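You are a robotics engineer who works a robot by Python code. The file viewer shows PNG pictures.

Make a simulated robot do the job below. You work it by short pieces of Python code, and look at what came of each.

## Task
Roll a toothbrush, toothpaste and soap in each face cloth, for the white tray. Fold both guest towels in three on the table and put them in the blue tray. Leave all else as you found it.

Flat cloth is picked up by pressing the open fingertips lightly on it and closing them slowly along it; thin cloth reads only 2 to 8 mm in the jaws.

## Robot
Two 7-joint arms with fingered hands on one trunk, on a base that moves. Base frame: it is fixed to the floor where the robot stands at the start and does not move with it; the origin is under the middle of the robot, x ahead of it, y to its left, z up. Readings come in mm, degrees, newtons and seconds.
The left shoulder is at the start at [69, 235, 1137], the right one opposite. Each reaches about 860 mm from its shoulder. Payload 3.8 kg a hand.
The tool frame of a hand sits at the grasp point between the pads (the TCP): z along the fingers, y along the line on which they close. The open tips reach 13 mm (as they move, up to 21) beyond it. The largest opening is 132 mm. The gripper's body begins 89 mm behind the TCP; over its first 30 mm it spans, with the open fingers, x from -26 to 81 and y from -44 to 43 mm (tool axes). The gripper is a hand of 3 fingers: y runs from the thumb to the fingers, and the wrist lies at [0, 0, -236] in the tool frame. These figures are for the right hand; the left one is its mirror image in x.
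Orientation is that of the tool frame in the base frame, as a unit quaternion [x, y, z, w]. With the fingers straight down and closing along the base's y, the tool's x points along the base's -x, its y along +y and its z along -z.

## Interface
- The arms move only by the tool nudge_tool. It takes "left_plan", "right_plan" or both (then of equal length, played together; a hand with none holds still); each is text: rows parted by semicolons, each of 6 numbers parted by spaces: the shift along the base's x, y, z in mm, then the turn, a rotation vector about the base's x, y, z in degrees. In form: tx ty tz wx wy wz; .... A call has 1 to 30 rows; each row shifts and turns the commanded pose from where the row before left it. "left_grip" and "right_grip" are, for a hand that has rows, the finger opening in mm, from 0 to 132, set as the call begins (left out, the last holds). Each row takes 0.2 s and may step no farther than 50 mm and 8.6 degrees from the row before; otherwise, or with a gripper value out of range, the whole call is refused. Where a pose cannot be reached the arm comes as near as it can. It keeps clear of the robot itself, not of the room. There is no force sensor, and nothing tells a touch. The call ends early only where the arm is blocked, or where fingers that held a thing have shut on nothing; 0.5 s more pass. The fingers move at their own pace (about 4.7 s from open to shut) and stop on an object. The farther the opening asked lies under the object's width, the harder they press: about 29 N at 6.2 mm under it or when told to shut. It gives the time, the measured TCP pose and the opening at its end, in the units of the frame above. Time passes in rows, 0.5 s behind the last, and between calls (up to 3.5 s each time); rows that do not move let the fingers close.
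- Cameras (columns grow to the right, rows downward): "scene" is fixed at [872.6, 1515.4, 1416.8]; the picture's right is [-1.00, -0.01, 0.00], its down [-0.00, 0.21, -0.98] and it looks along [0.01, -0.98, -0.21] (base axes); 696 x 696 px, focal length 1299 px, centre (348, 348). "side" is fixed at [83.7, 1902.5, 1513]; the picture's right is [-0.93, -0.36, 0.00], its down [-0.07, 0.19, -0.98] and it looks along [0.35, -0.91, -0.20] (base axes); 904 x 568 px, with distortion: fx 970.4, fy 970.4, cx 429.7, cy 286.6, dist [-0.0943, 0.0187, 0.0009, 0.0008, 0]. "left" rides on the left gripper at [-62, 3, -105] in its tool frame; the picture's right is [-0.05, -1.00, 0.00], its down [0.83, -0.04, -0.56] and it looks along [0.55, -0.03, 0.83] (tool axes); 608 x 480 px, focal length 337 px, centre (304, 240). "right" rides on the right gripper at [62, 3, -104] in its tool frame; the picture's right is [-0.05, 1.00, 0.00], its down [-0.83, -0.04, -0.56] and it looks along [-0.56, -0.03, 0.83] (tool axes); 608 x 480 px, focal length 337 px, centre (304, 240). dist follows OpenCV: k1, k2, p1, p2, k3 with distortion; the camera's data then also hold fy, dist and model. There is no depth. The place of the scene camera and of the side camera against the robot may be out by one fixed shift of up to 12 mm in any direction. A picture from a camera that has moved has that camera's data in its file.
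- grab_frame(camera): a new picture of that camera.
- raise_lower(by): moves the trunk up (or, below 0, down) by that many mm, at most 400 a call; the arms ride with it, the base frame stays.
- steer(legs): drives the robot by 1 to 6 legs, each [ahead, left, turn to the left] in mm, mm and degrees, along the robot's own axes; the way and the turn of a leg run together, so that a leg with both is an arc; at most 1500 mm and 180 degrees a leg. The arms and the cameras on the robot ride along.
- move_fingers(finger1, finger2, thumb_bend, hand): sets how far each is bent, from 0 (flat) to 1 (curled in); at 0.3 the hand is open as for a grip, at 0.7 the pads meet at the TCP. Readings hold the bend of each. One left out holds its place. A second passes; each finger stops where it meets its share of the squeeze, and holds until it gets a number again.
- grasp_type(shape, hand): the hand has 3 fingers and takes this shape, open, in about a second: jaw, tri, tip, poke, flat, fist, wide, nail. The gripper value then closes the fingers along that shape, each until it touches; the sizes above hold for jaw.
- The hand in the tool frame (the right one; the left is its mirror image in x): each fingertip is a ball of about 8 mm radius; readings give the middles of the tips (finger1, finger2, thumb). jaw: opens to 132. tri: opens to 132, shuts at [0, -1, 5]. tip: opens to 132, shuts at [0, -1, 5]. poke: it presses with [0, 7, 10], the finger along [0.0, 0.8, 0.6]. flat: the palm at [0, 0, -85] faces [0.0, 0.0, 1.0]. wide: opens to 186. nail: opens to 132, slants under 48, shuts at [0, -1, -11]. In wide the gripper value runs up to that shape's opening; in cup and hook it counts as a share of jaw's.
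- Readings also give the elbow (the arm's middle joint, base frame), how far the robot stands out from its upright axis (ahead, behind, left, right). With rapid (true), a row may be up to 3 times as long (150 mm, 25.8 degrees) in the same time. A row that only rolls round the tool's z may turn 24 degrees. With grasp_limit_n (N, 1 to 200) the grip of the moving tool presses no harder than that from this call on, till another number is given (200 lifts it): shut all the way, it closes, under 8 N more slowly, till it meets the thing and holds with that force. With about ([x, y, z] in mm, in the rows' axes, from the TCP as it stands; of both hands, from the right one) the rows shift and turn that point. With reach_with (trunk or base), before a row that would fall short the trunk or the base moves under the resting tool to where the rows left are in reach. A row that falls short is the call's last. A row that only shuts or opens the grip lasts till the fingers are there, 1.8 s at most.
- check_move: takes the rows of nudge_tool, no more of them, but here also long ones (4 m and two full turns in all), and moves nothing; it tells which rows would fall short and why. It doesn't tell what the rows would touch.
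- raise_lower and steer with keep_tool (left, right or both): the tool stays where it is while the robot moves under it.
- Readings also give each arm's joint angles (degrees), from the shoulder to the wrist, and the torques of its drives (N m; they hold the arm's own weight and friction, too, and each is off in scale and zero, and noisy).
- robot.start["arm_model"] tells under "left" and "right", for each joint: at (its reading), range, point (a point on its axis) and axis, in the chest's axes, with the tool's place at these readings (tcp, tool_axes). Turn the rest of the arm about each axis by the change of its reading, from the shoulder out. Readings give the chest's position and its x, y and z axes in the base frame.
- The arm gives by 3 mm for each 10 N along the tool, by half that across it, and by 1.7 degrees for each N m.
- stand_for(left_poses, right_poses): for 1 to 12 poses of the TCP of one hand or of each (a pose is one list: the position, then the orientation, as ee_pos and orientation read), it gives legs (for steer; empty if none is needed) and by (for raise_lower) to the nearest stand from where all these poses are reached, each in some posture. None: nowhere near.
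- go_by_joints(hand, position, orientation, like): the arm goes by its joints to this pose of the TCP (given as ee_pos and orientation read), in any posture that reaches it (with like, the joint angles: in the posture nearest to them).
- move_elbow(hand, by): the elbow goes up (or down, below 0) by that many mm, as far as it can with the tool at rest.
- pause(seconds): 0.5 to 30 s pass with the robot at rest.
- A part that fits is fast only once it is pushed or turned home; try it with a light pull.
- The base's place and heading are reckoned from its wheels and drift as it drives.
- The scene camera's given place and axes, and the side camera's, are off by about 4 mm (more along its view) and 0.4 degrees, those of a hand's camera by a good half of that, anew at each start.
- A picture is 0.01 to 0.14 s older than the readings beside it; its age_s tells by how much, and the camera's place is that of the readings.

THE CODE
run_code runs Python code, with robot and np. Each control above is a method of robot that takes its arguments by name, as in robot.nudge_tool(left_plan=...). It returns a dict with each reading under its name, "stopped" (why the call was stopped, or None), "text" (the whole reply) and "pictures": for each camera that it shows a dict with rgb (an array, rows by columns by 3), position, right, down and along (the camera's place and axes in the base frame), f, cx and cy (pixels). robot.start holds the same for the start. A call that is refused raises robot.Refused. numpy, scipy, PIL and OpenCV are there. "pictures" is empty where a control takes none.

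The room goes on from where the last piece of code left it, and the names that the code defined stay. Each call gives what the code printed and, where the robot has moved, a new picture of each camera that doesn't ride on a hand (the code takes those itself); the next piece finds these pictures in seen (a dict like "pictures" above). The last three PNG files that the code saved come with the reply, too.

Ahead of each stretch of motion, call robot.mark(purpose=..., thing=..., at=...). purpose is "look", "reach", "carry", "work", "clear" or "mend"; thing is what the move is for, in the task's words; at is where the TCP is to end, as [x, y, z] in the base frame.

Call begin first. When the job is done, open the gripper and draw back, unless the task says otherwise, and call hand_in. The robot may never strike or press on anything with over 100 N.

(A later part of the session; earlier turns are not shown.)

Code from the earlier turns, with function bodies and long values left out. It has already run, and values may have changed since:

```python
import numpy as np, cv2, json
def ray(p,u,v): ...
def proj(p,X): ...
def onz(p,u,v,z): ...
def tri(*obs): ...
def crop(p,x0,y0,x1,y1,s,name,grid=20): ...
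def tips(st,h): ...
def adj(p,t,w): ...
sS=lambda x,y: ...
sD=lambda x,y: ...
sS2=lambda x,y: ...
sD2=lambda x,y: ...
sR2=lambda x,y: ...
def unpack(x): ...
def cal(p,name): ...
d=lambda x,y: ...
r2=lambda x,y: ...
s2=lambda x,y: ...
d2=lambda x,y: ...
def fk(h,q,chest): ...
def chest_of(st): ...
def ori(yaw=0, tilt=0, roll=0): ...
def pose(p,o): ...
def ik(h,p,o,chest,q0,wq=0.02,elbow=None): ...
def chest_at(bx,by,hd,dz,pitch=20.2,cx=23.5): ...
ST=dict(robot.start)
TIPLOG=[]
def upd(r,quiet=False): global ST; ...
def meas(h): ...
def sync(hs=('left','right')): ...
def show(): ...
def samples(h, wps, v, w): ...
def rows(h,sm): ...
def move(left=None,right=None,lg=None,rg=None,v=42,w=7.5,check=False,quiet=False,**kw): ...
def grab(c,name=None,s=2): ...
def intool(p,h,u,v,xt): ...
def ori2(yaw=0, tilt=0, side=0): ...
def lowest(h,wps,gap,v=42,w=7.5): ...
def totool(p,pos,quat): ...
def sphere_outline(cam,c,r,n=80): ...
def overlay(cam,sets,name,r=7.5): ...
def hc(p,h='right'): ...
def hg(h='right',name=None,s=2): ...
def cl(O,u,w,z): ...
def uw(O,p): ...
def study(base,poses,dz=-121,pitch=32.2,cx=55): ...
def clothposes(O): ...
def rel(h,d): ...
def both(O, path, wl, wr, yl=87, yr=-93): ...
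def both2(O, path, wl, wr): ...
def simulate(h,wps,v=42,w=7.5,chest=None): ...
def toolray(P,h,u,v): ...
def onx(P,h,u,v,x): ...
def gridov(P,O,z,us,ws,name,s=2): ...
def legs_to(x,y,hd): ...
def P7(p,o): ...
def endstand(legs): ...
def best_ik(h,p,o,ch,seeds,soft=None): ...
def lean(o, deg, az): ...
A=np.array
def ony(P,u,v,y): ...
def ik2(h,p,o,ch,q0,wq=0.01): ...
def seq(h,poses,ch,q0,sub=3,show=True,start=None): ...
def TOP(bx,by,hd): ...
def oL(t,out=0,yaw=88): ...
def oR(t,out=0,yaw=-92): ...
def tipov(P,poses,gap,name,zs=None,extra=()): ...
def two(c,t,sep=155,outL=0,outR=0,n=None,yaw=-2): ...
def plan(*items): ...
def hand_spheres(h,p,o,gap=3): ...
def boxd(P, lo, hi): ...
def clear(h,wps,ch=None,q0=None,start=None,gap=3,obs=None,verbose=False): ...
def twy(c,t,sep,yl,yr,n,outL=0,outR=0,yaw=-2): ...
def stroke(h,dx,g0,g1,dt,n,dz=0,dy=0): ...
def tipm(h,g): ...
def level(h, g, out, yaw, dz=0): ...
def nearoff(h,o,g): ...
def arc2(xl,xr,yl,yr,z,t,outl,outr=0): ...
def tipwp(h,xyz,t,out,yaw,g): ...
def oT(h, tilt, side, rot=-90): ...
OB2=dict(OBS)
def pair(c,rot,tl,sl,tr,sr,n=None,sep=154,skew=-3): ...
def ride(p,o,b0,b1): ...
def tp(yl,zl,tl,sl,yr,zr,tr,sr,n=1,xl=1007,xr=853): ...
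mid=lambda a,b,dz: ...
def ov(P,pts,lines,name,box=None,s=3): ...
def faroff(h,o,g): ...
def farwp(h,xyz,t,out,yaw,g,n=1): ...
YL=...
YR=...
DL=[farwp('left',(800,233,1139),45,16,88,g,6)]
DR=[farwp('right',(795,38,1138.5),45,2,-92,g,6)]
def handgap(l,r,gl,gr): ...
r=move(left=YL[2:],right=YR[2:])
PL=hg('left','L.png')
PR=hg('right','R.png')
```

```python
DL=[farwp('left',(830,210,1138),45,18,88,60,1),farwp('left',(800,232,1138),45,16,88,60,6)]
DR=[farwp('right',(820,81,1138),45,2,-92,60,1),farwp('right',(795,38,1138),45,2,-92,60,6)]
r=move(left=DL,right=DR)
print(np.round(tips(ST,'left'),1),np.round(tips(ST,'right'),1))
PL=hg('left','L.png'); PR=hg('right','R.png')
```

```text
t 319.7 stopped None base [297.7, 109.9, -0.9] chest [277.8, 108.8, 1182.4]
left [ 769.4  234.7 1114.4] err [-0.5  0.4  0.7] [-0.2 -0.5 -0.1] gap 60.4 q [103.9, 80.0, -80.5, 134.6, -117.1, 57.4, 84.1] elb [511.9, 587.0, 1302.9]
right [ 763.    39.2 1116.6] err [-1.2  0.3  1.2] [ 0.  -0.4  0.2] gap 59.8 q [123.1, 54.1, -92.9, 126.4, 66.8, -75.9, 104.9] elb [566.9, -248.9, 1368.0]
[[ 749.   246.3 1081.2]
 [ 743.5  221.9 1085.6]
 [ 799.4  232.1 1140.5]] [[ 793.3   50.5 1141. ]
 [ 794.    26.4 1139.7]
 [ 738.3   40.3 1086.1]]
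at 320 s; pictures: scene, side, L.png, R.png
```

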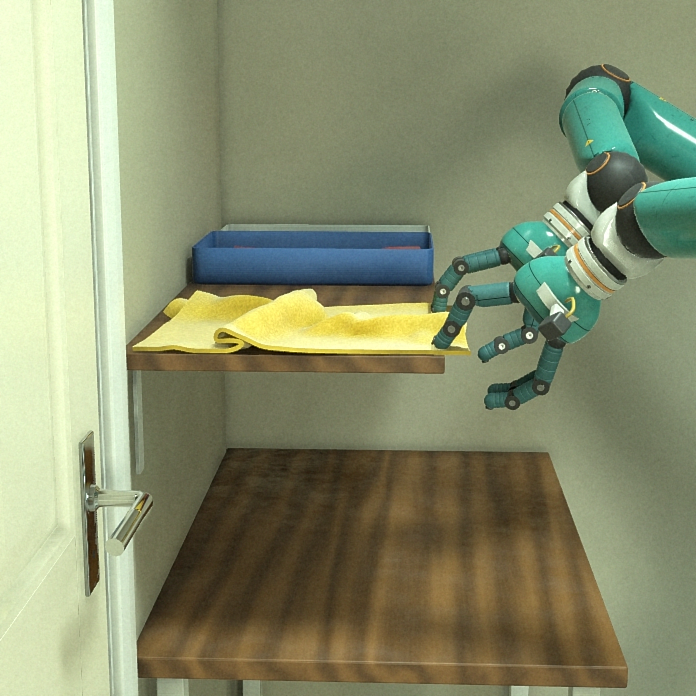

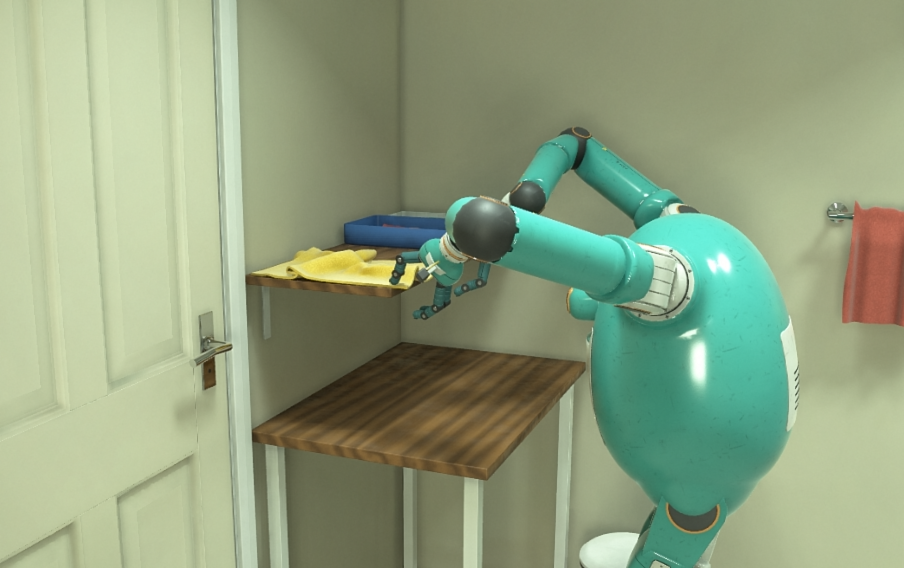

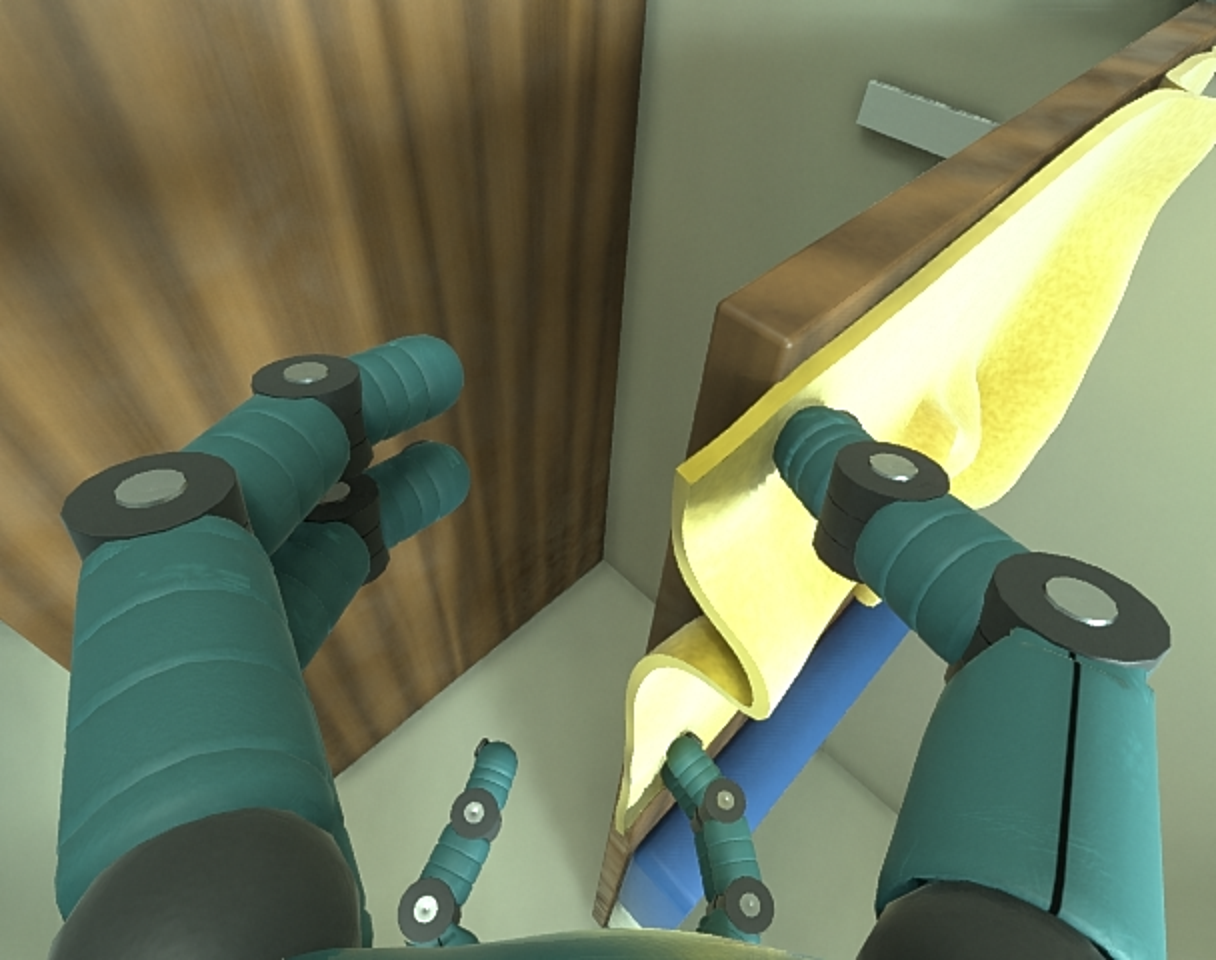

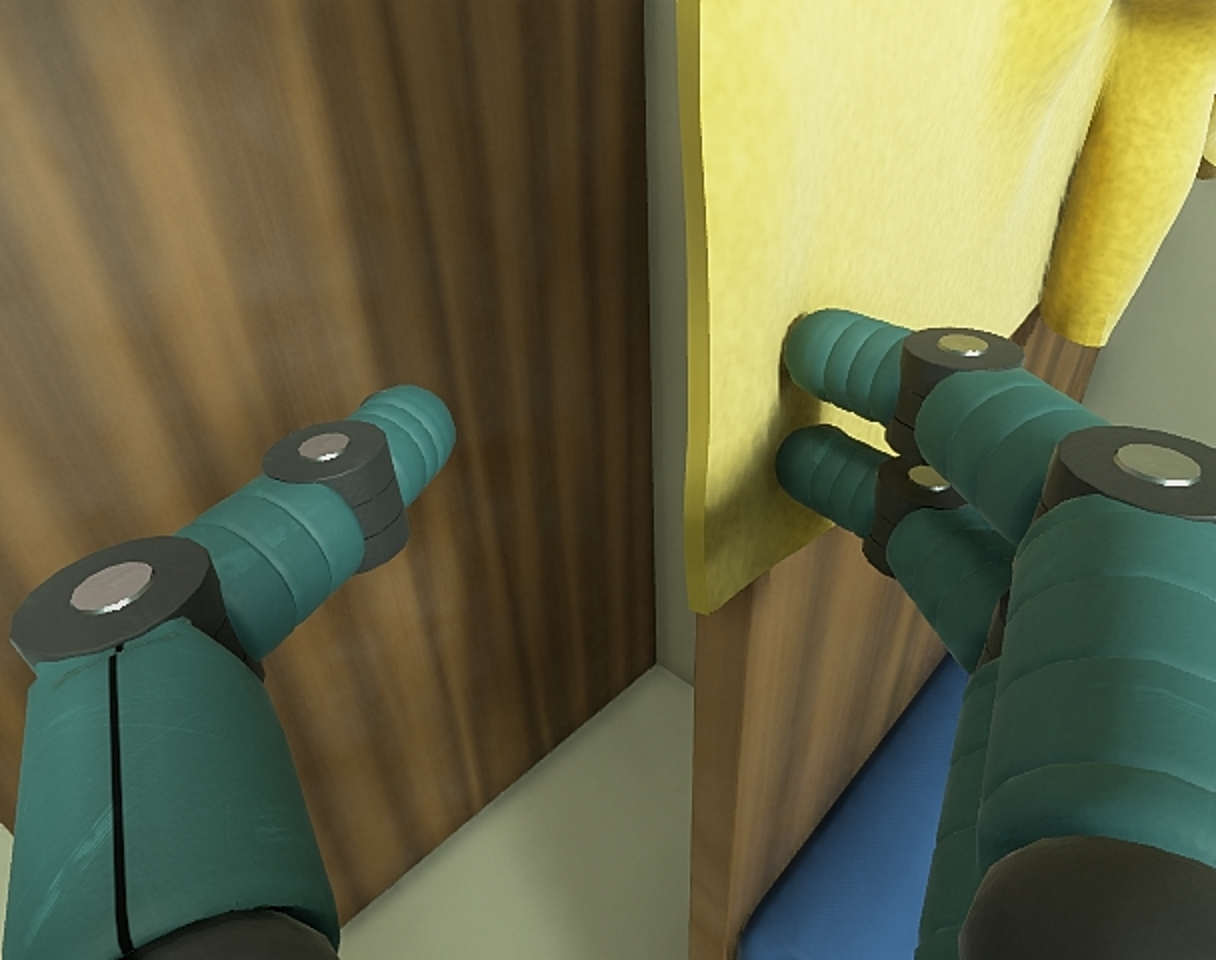

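```python
SC=cal(seen['scene'],'scene'); SD=cal(seen['side'],'side')
crop(SC,400,290,500,380,10,'a.png',10)
print('NL',tri((PL,345,242),(SC,466.5,349.5)), np.round(onz(PL,345,242,1134.5),1))
print('NR',tri((PR,354,307),(PL,312,417)))
print('fold top',tri((PL,382,358),(SC,452,308)))
for uv in [(343,265),(350,290),(365,315),(380,340)]: print('L edge',uv,np.round(onz(PL,*uv,1136),1),np.round(onz(PL,*uv,1145),1))
for uv in [(353,250),(354,150),(351,50),(349,2)]: print('R edge',uv,np.round(onz(PR,*uv,1135),1))
for uv in [(385,285),(415,263),(520,158)]: print('R side',uv,np.round(onz(PR,*uv,1134.5),1))
```

```text
NL (array([ 774.7,  233.7, 1130.9]), [array([4.1, 2.5]), array([0.4, 1.6])]) [ 765.8  246.3 1134.5]
NR (array([ 762.1,    8.3, 1138. ]), [array([0.5, 0. ]), array([-0.2, -0. ])])
fold top (array([ 785.2,  150.8, 1159.9]), [array([0.5, 0.7]), array([-0.1,  0.4])])
L edge (343, 265) [ 765.   235.5 1136. ] [ 750.2  260.  1145. ]
L edge (350, 290) [ 774.8  206.8 1136. ] [ 757.4  238.6 1145. ]
L edge (365, 315) [ 801.8  144.6 1136. ] [ 777.6  192.2 1145. ]
L edge (380, 340) [ 868.7   -9.  1136. ] [ 827.5   77.7 1145. ]
R edge (353, 250) [ 765.    31.1 1135. ]
R edge (354, 150) [ 765.3   65.9 1135. ]
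R edge (351, 50) [ 763.9   91.1 1135. ]
R edge (349, 2) [ 763.2  100.7 1135. ]
R side (385, 285) [ 788.1   -0.3 1134.5]
R side (415, 263) [ 814.    -3.6 1134.5]
R side (520, 158) [ 956.4    5.4 1134.5]
at 320 s; pictures: a.png
```

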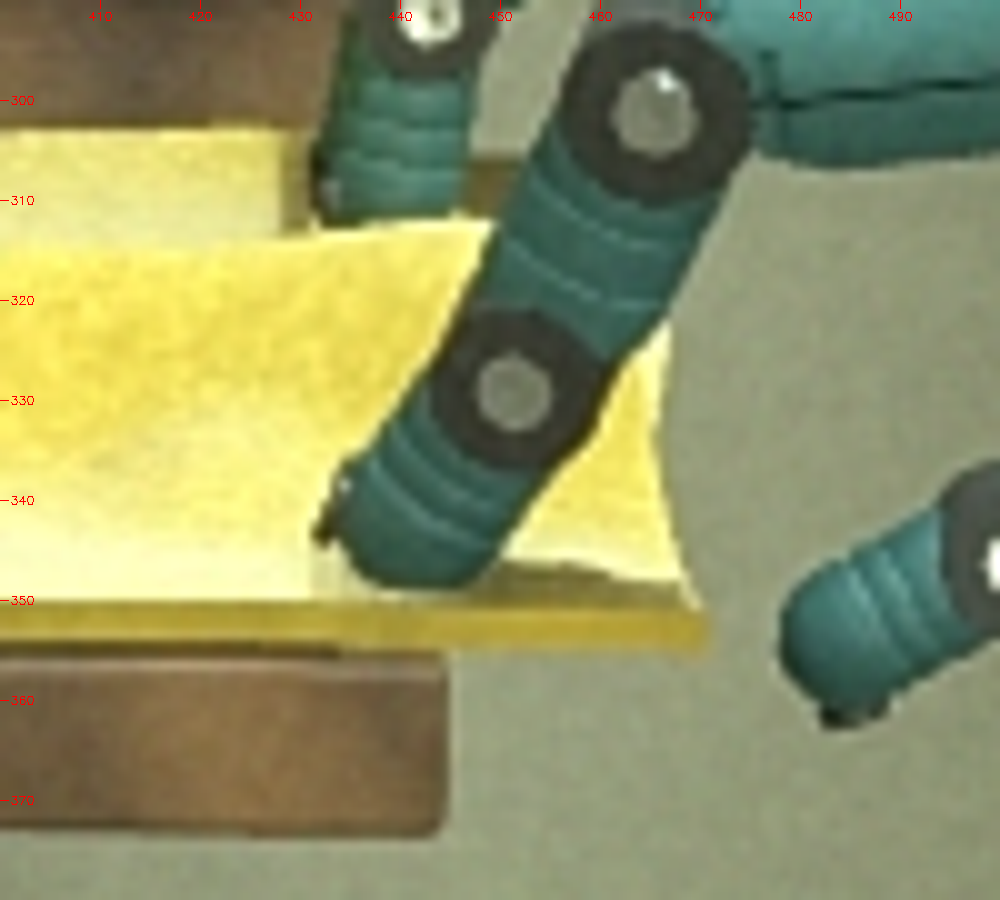

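```python
seenk=set()
for h,sh,gp,b,t in TIPLOG:
    if gp<12:
        t=A(t); k=(h,round(gp))
        if k in seenk: continue
        seenk.add(k)
        print(h,sh,gp,b,np.round(t,1).tolist(),'d',np.round([np.linalg.norm(t[i]-t[2]) for i in (0,1)],1),'ff',round(np.linalg.norm(t[0]-t[1]),1))
print(tri((PL,345,242),(SC,470.5,351)))
```

```text
right jaw 5.8 [0.67, 0.67, 0.67] [[12.2, 11.8, 5.4], [-11.6, 12.4, 6.1], [0.3, -16.7, 4.5]] d [30.9 31.5] ff 23.8
right jaw 9.5 [0.67, 0.67, 0.67] [[11.4, 12.7, 5.6], [-11.8, 11.9, 4.7], [0.5, -14.1, 4.1]] d [29.  28.8] ff 23.2
right jaw 11.2 [0.67, 0.67, 0.66] [[11.8, 12.7, 5.5], [-12.2, 13.0, 4.8], [-0.3, -13.6, 3.8]] d [29.  29.2] ff 24.0
right jaw 11.6 [0.67, 0.67, 0.66] [[11.8, 12.7, 5.5], [-12.2, 13.0, 4.8], [-0.3, -13.6, 3.8]] d [29.  29.2] ff 24.0
left jaw 0.0 [0.71, 0.71, 0.7] [[-12.1, 4.1, 6.0], [11.7, 5.2, 5.9], [-0.2, -7.1, 5.2]] d [16.4 17.1] ff 23.8
right jaw 0.0 [0.71, 0.71, 0.7] [[12.0, 6.0, 5.8], [-11.8, 3.8, 6.4], [-0.3, -8.2, 4.2]] d [18.9 16.8] ff 23.9
left jaw 3.7 [0.69, 0.71, 0.66] [[-11.6, 10.0, 6.2], [12.1, 5.1, 6.5], [-0.2, -17.5, 4.1]] d [29.8 25.8] ff 24.2
right jaw 2.4 [0.68, 0.69, 0.69] [[12.0, 10.8, 4.9], [-11.6, 8.7, 5.7], [0.4, -10.8, 4.2]] d [24.5 22.9] ff 23.7
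left jaw 3.4 [0.72, 0.72, 0.66] [[-12.5, 3.9, 4.5], [12.7, 2.9, 4.6], [-0.1, -14.8, 4.9]] d [22.4 21.8] ff 25.2
left jaw 8.3 [0.71, 0.71, 0.61] [[-12.0, 5.0, 5.9], [11.8, 2.7, 6.2], [-0.2, -25.3, 5.6]] d [32.5 30.5] ff 23.9
right jaw 9.4 [0.67, 0.67, 0.68] [[12.5, 13.1, 5.0], [-11.9, 12.7, 4.7], [0.8, -9.9, 2.8]] d [25.9 26. ] ff 24.4
left jaw 7.3 [0.72, 0.72, 0.63] [[-11.8, 1.8, 4.2], [12.1, 1.0, 5.2], [-0.2, -19.2, 4.5]] d [24.  23.7] ff 23.9
(array([ 771.4,  238.3, 1131.6]), [array([1.2, 0.7]), array([0.1, 0.4])])
at 320 s; pictures: none, as the robot has not moved
```

```python
def nwp(h,xyz,t,out,yaw,g,n=1):
    o=(oL if h=='left' else oR)(t,out,yaw); w=o.apply(tipm(h,g)); nr=w[:2] if h=='left' else w[2:3]
    return (A(xyz,float)-nr.mean(0),o,n)
gs=[50,45,39,33,28,22,17,11,5,2]
Lp=[(752,233,1097),(764,226,1107),(776,218,1114),(782,214,1118),(783,214,1121),(783,214,1124),(783.5,214,1127),(784,214,1129.5),(784.5,214,1131.5),(784.5,214,1132)]
Rp=[(746,39,1098),(757,37,1107),(769,35,1113),(775,34,1117),(776,34,1120),(776,34,1123),(776,34,1126),(776.5,34,1128.5),(777,34,1130.5),(777,34,1131)]
outs=[14,12,10,8,8,8,8,8,8,8]
GL=[nwp('left',p,45,o,88,g) for p,g,o in zip(Lp,gs,outs)]; GR=[nwp('right',p,45,2,-92,g) for p,g in zip(Rp,gs)]
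GL.append(GL[-1][:2]+(2,)); GR.append(GR[-1][:2]+(2,))
for a,b,g in zip(GL,GR,gs): print(np.round(a[0]),np.round(a[0]+a[1].apply(tipm('left',g)[2])),np.round(b[0]),np.round(b[0]+b[1].apply(tipm('right',g)[0])))
robot.mark(purpose='reach',thing='yellow guest towel, near edge',at=[float(v) for v in np.round(GL[-1][0])])
r=move(left=GL,right=GR,lg=0,rg=0)
print(np.round(tips(ST,'left'),1),np.round(tips(ST,'right'),1),ST['left_fingertips'],ST['right_fingertips'])
PL=hg('left','L.png'); PR=hg('right','R.png')
```

```text
[ 772.  234. 1124.] [ 798.  232. 1145.] [ 767.   38. 1125.] [ 794.   49. 1144.]
[ 782.  227. 1132.] [ 807.  225. 1151.] [ 776.   36. 1132.] [ 801.   47. 1150.]
[ 792.  218. 1137.] [ 815.  217. 1154.] [ 786.   34. 1136.] [ 809.   46. 1152.]
[ 796.  214. 1139.] [ 816.  213. 1154.] [ 790.   33. 1138.] [ 811.   45. 1151.]
[ 795.  214. 1140.] [ 814.  213. 1153.] [ 789.   33. 1139.] [ 808.   45. 1151.]
[ 793.  214. 1141.] [ 810.  213. 1152.] [ 787.   33. 1140.] [ 804.   45. 1150.]
[ 791.  214. 1142.] [ 807.  213. 1151.] [ 785.   34. 1141.] [ 801.   45. 1149.]
[ 790.  215. 1143.] [ 803.  213. 1149.] [ 783.   34. 1141.] [ 797.   45. 1147.]
[ 788.  215. 1143.] [ 799.  214. 1147.] [ 782.   34. 1141.] [ 793.   45. 1145.]
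[ 787.  215. 1142.] [ 797.  214. 1146.] [ 781.   34. 1141.] [ 791.   46. 1144.]
t 322.7 stopped None base [297.7, 109.9, -0.9] chest [279.5, 108.7, 1181.3]
left [ 786.6  215.7 1141.9] err [-0.5  1.1 -0.2] [-0.1  0.   0.1] gap 20.2 q [112.1, 70.5, -81.0, 128.1, -112.0, 69.8, 86.6] elb [547.9, 543.0, 1327.1]
right [ 780.2   34.  1140.7] err [-0.5  0.3 -0.1] [ 0.1 -0.1 -0. ] gap 2.7 q [124.2, 55.9, -91.1, 122.4, 70.5, -75.3, 98.7] elb [560.9, -256.1, 1372.1]
[[ 791.3  227.  1137.5]
 [ 788.1  203.1 1139.9]
 [ 812.6  215.  1164.4]] [[ 791.1   45.6 1142.3]
 [ 793.9   21.3 1151.1]
 [ 779.2   33.6 1133.6]] [[-12.2, 0.1, 4.5], [12.0, 0.1, 4.5], [-0.5, -34.3, 2.6]] [[11.8, 8.5, 6.7], [-12.3, 17.4, 2.2], [-0.6, -5.7, 4.3]]
at 324 s; pictures: scene, side, L.png, R.png
```

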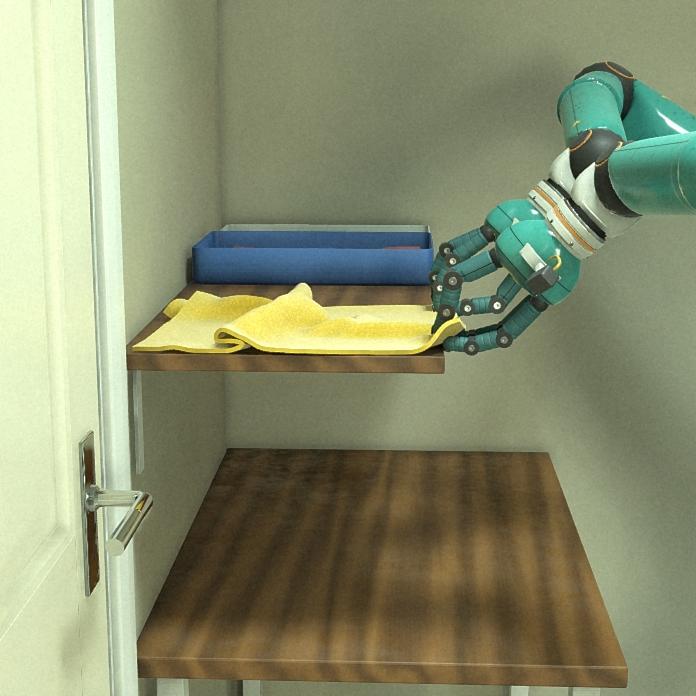

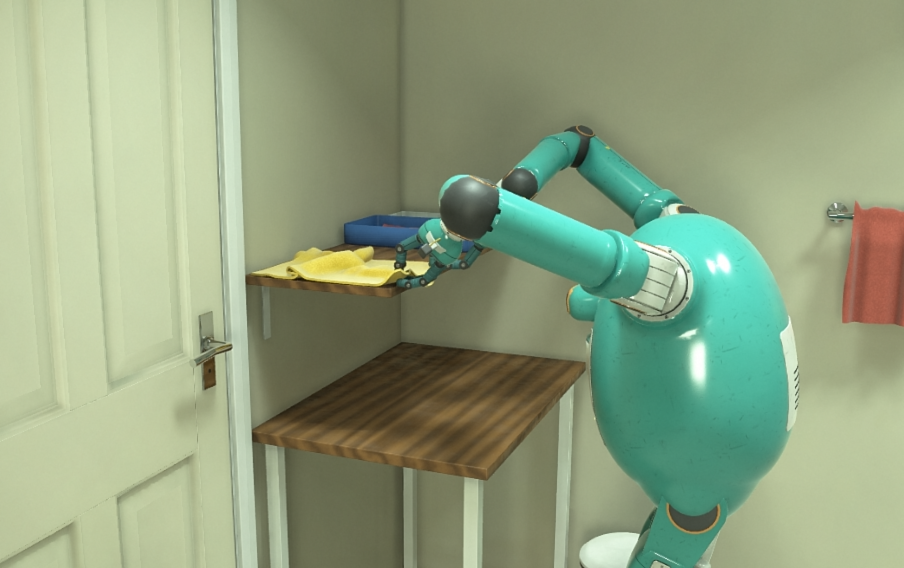

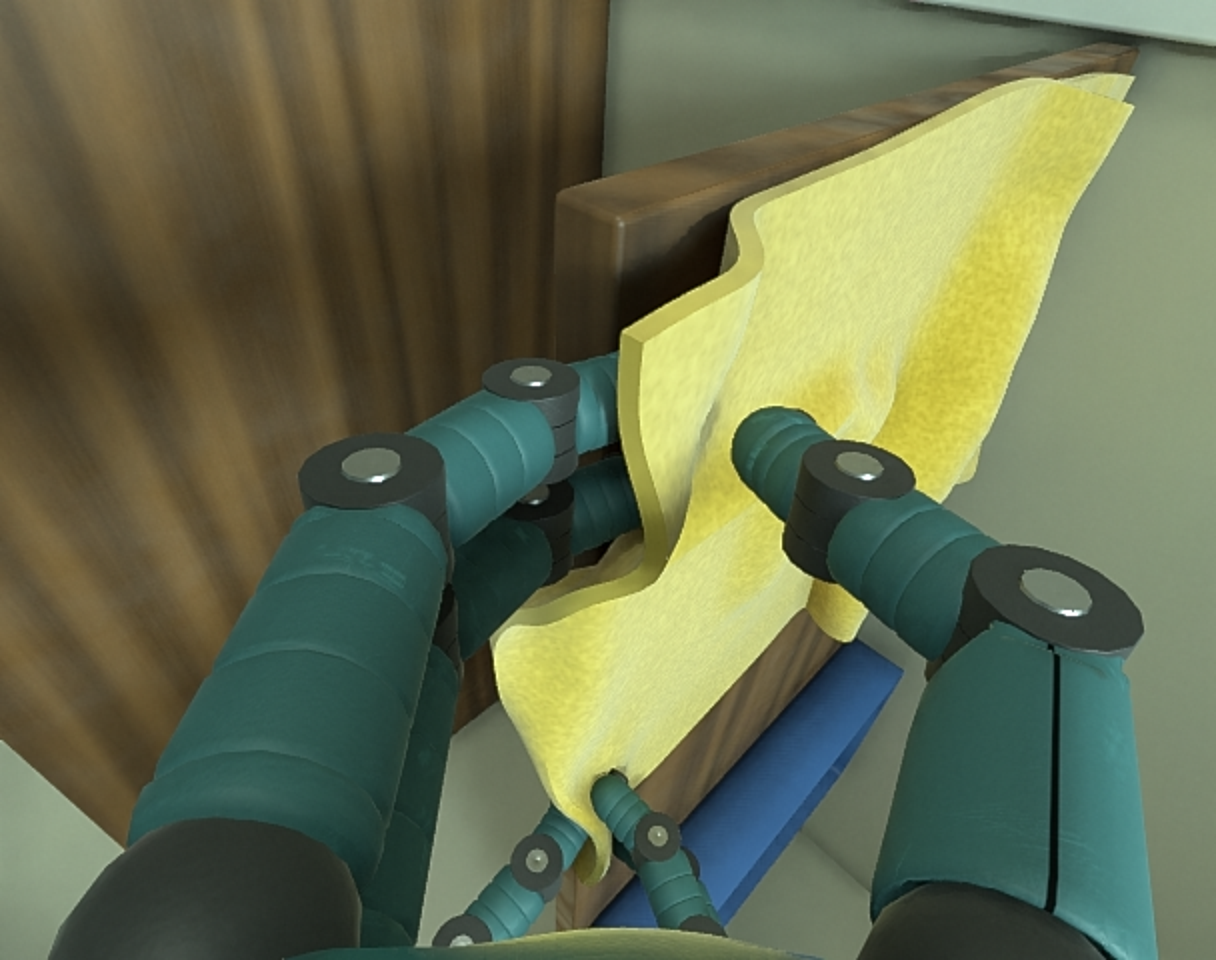

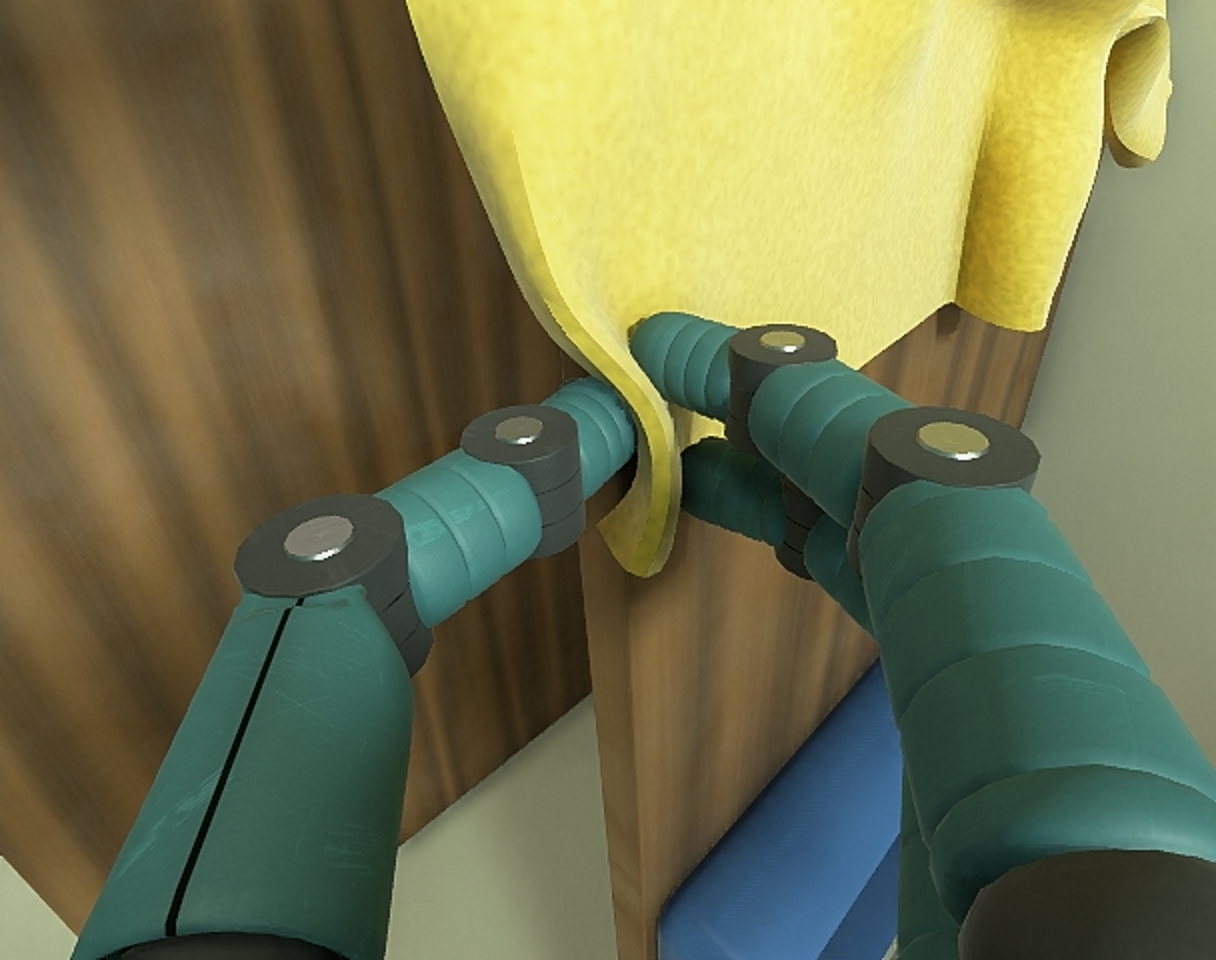

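```python
r=robot.nudge_tool(left_plan='0 0 0 0 0 0',right_plan='0 0 0 0 0 0',left_grip=0,right_grip=0); upd(r)
print(ST['left_bend'],ST['left_fingertips'],ST['right_bend'],ST['right_fingertips'])
PL=hg('left','L.png'); PR=hg('right','R.png')
```

```text
t 324.8 stopped None base [297.7, 109.9, -0.9] chest [279.4, 108.7, 1181.3]
left [ 786.6  215.6 1141.7] err [-0.5  1.  -0.4] [-0.1  0.   0.1] gap 0.0 q [112.1, 70.5, -81.1, 128.1, -112.0, 69.7, 86.6] elb [547.9, 543.0, 1327.1]
right [ 780.1   33.9 1140.6] err [-0.6  0.2 -0.2] [ 0.1 -0.1 -0. ] gap 0.3 q [124.2, 55.9, -91.1, 122.4, 70.4, -75.3, 98.7] elb [560.9, -256.1, 1372.1]
[0.73, 0.73, 0.68] [[-12.2, 0.1, 4.1], [11.8, -0.2, 5.8], [0.1, -10.9, 4.1]] [0.68, 0.66, 0.7] [[12.4, 9.5, 7.1], [-12.0, 17.6, 2.4], [-0.5, -4.6, 4.8]]
at 325 s; pictures: scene, side, L.png, R.png
```

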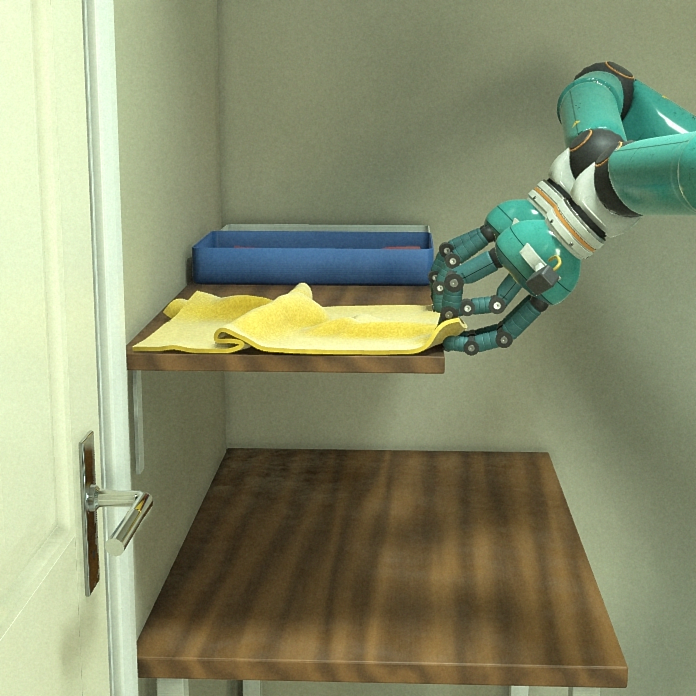

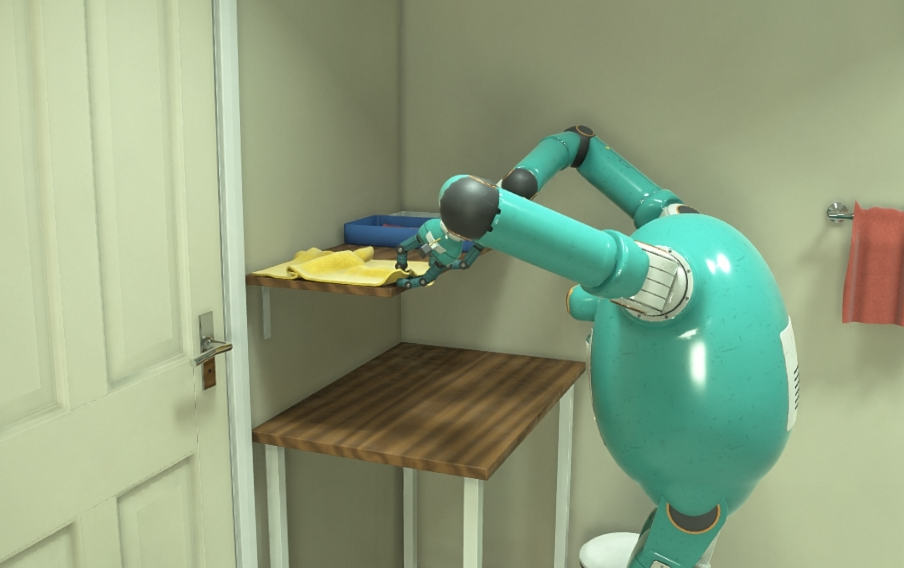

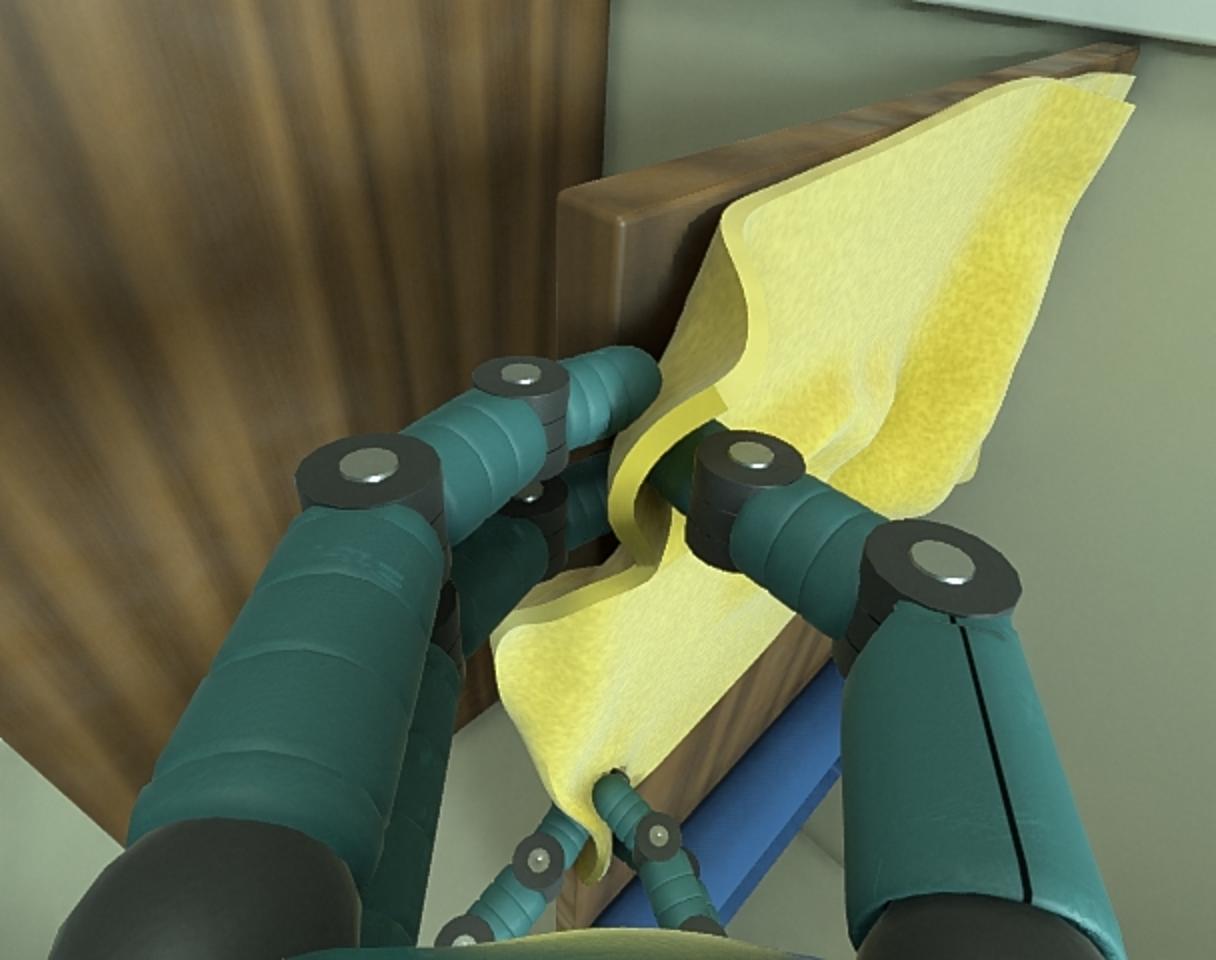

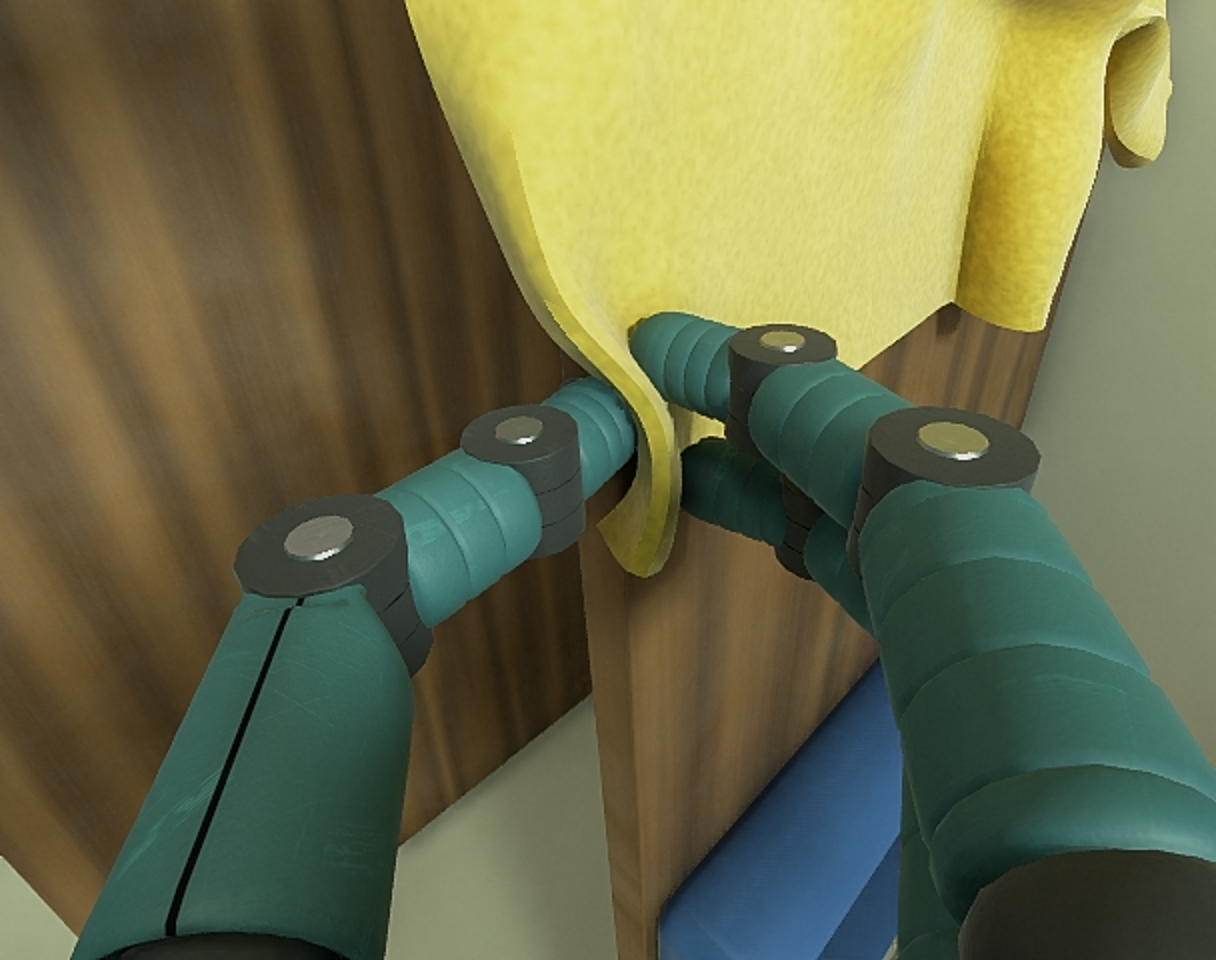

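```python
U=[two((782,124,1158),45,184,8,2,2),two((774,122,1225),45,194,6,2,3),two((758,115,1335),48,197,4,2,4),two((733,103,1440),52,197,4,2,4),two((702,92,1522),55,197,4,2,4)]
k=plan(*U)
ql=clear('left',k['left'],obs=OB2); qr=clear('right',k['right'],obs=OB2)
move(**k,check=True)
```

```text
l [ 785.  216. 1158.] step 8/0.0 e 0.0 m 17 [ 114.   71.  -80.  127. -109.   70.   85.] el [ 543.  543. 1334.] {'shelf': 6, 'yel': -8}
  l [ 777.  219. 1225.] step 23/0.7 e 0.0 m 22 [121.  71. -77. 122. -99.  77.  79.] el [ 531.  536. 1362.] {'shelf': 33, 'yel': -4}
  l [ 761.  213. 1335.] step 28/0.9 e 0.0 m 29 [132.  68. -72. 111. -90.  86.  72.] el [ 516.  513. 1404.] {}
  l [ 736.  201. 1440.] step 27/1.0 e 0.0 m 21 [142.  63. -69.  98. -87.  94.  65.] el [ 498.  482. 1442.] {}
  l [ 705.  190. 1522.] step 22/0.7 e 0.0 m 17 [152.  58. -71.  84. -85.  98.  59.] el [ 470.  449. 1477.] {}
  r [ 779.   32. 1158.] step 9/0.0 e 0.0 m 22 [126.  57. -90. 122.  73. -76.  97.] el [ 555. -259. 1379.] {'shelf': 9, 'yel': -8}
  r [ 771.   25. 1225.] step 23/0.0 e 0.0 m 27 [131.  60. -86. 117.  83. -79.  88.] el [ 531. -267. 1402.] {'shelf': 35, 'yel': -4}
  r [ 755.   17. 1335.] step 28/0.8 e 0.0 m 29 [140.  62. -81. 108.  91. -86.  78.] el [ 499. -267. 1434.] {}
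  r [ 730.    5. 1440.] step 27/1.0 e 0.0 m 22 [148.  62. -78.  96.  95. -93.  68.] el [ 469. -259. 1460.] {}
  r [ 699.   -6. 1522.] step 22/0.7 e 0.0 m 15 [ 155.   59.  -74.   85.   96. -100.   60.] el [ 447. -242. 1481.] {}
17 rows: every row is in reach
left fingertips at the last pose, as now bent (base frame): [[709.0, 202.0, 1518.0], [707.0, 178.0, 1519.0], [714.0, 190.0, 1528.0]]
right fingertips at the last pose, as now bent (base frame): [[710.0, 5.0, 1525.0], [709.0, -19.0, 1534.0], [699.0, -7.0, 1515.0]]
at 325 s; pictures: scene, side
```

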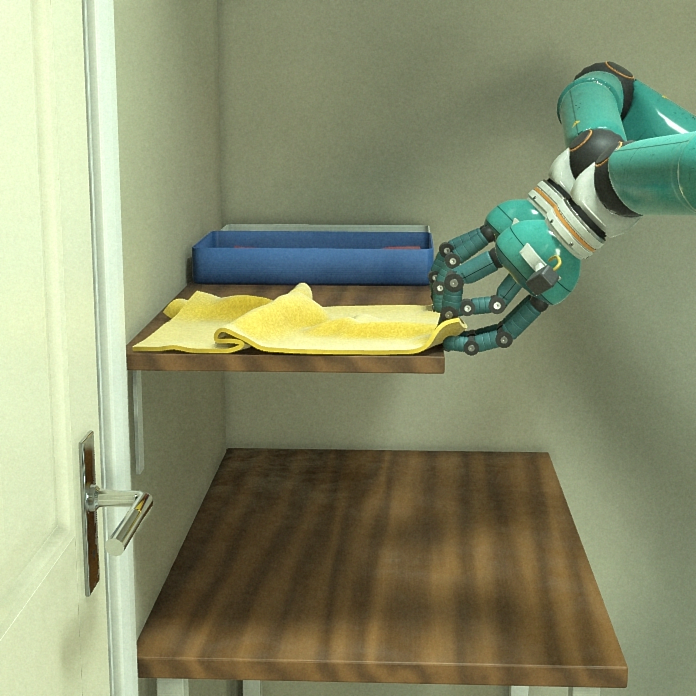

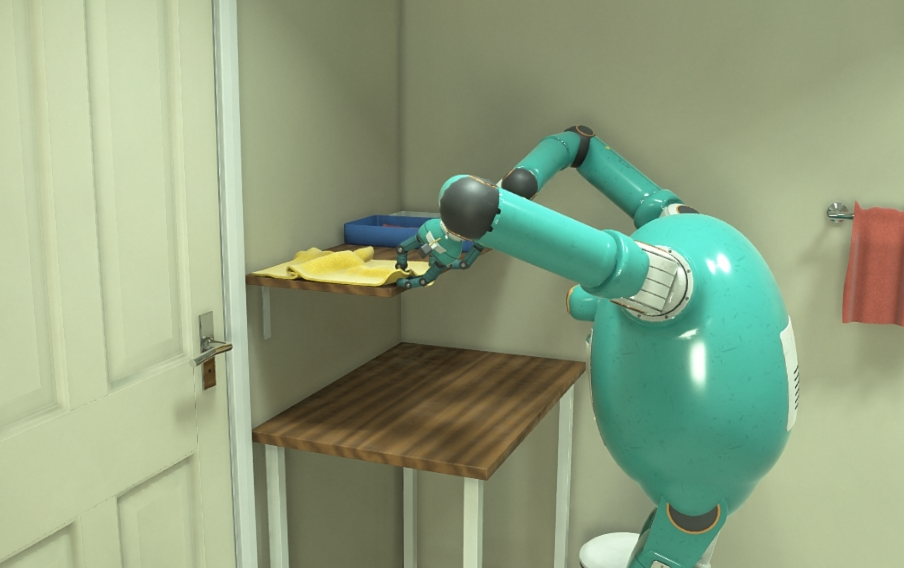

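```python
robot.mark(purpose='carry',thing='yellow guest towel, from the shelf to the table',at=[705,190,1522])
r=move(**plan(*U[:2]))
print(ST['left_fingertips'],ST['right_fingertips'])
PL=hg('left','L.png'); PR=hg('right','R.png')
```

```text
t 326.3 stopped None base [297.7, 109.9, -0.9] chest [279.1, 108.7, 1181.4]
left [ 775.8  220.  1224.4] err [-1.6  1.1 -0.6] [-0. -0. -0.] gap 0.0 q [121.3, 71.4, -76.9, 122.3, -98.8, 76.3, 79.0] elb [528.9, 537.0, 1363.1]
right [ 769.3   24.9 1225.3] err [-1.3 -0.2  0.3] [ 0.1 -0.1 -0. ] gap 0.3 q [131.5, 60.1, -86.2, 117.7, 82.6, -78.7, 88.7] elb [530.2, -268.0, 1403.0]
[[-12.2, 0.1, 4.1], [11.8, -0.2, 5.8], [0.1, -10.9, 4.1]] [[12.4, 9.5, 7.1], [-12.0, 17.6, 2.4], [-0.5, -4.6, 4.8]]
at 326 s; pictures: scene, side, L.png, R.png
```

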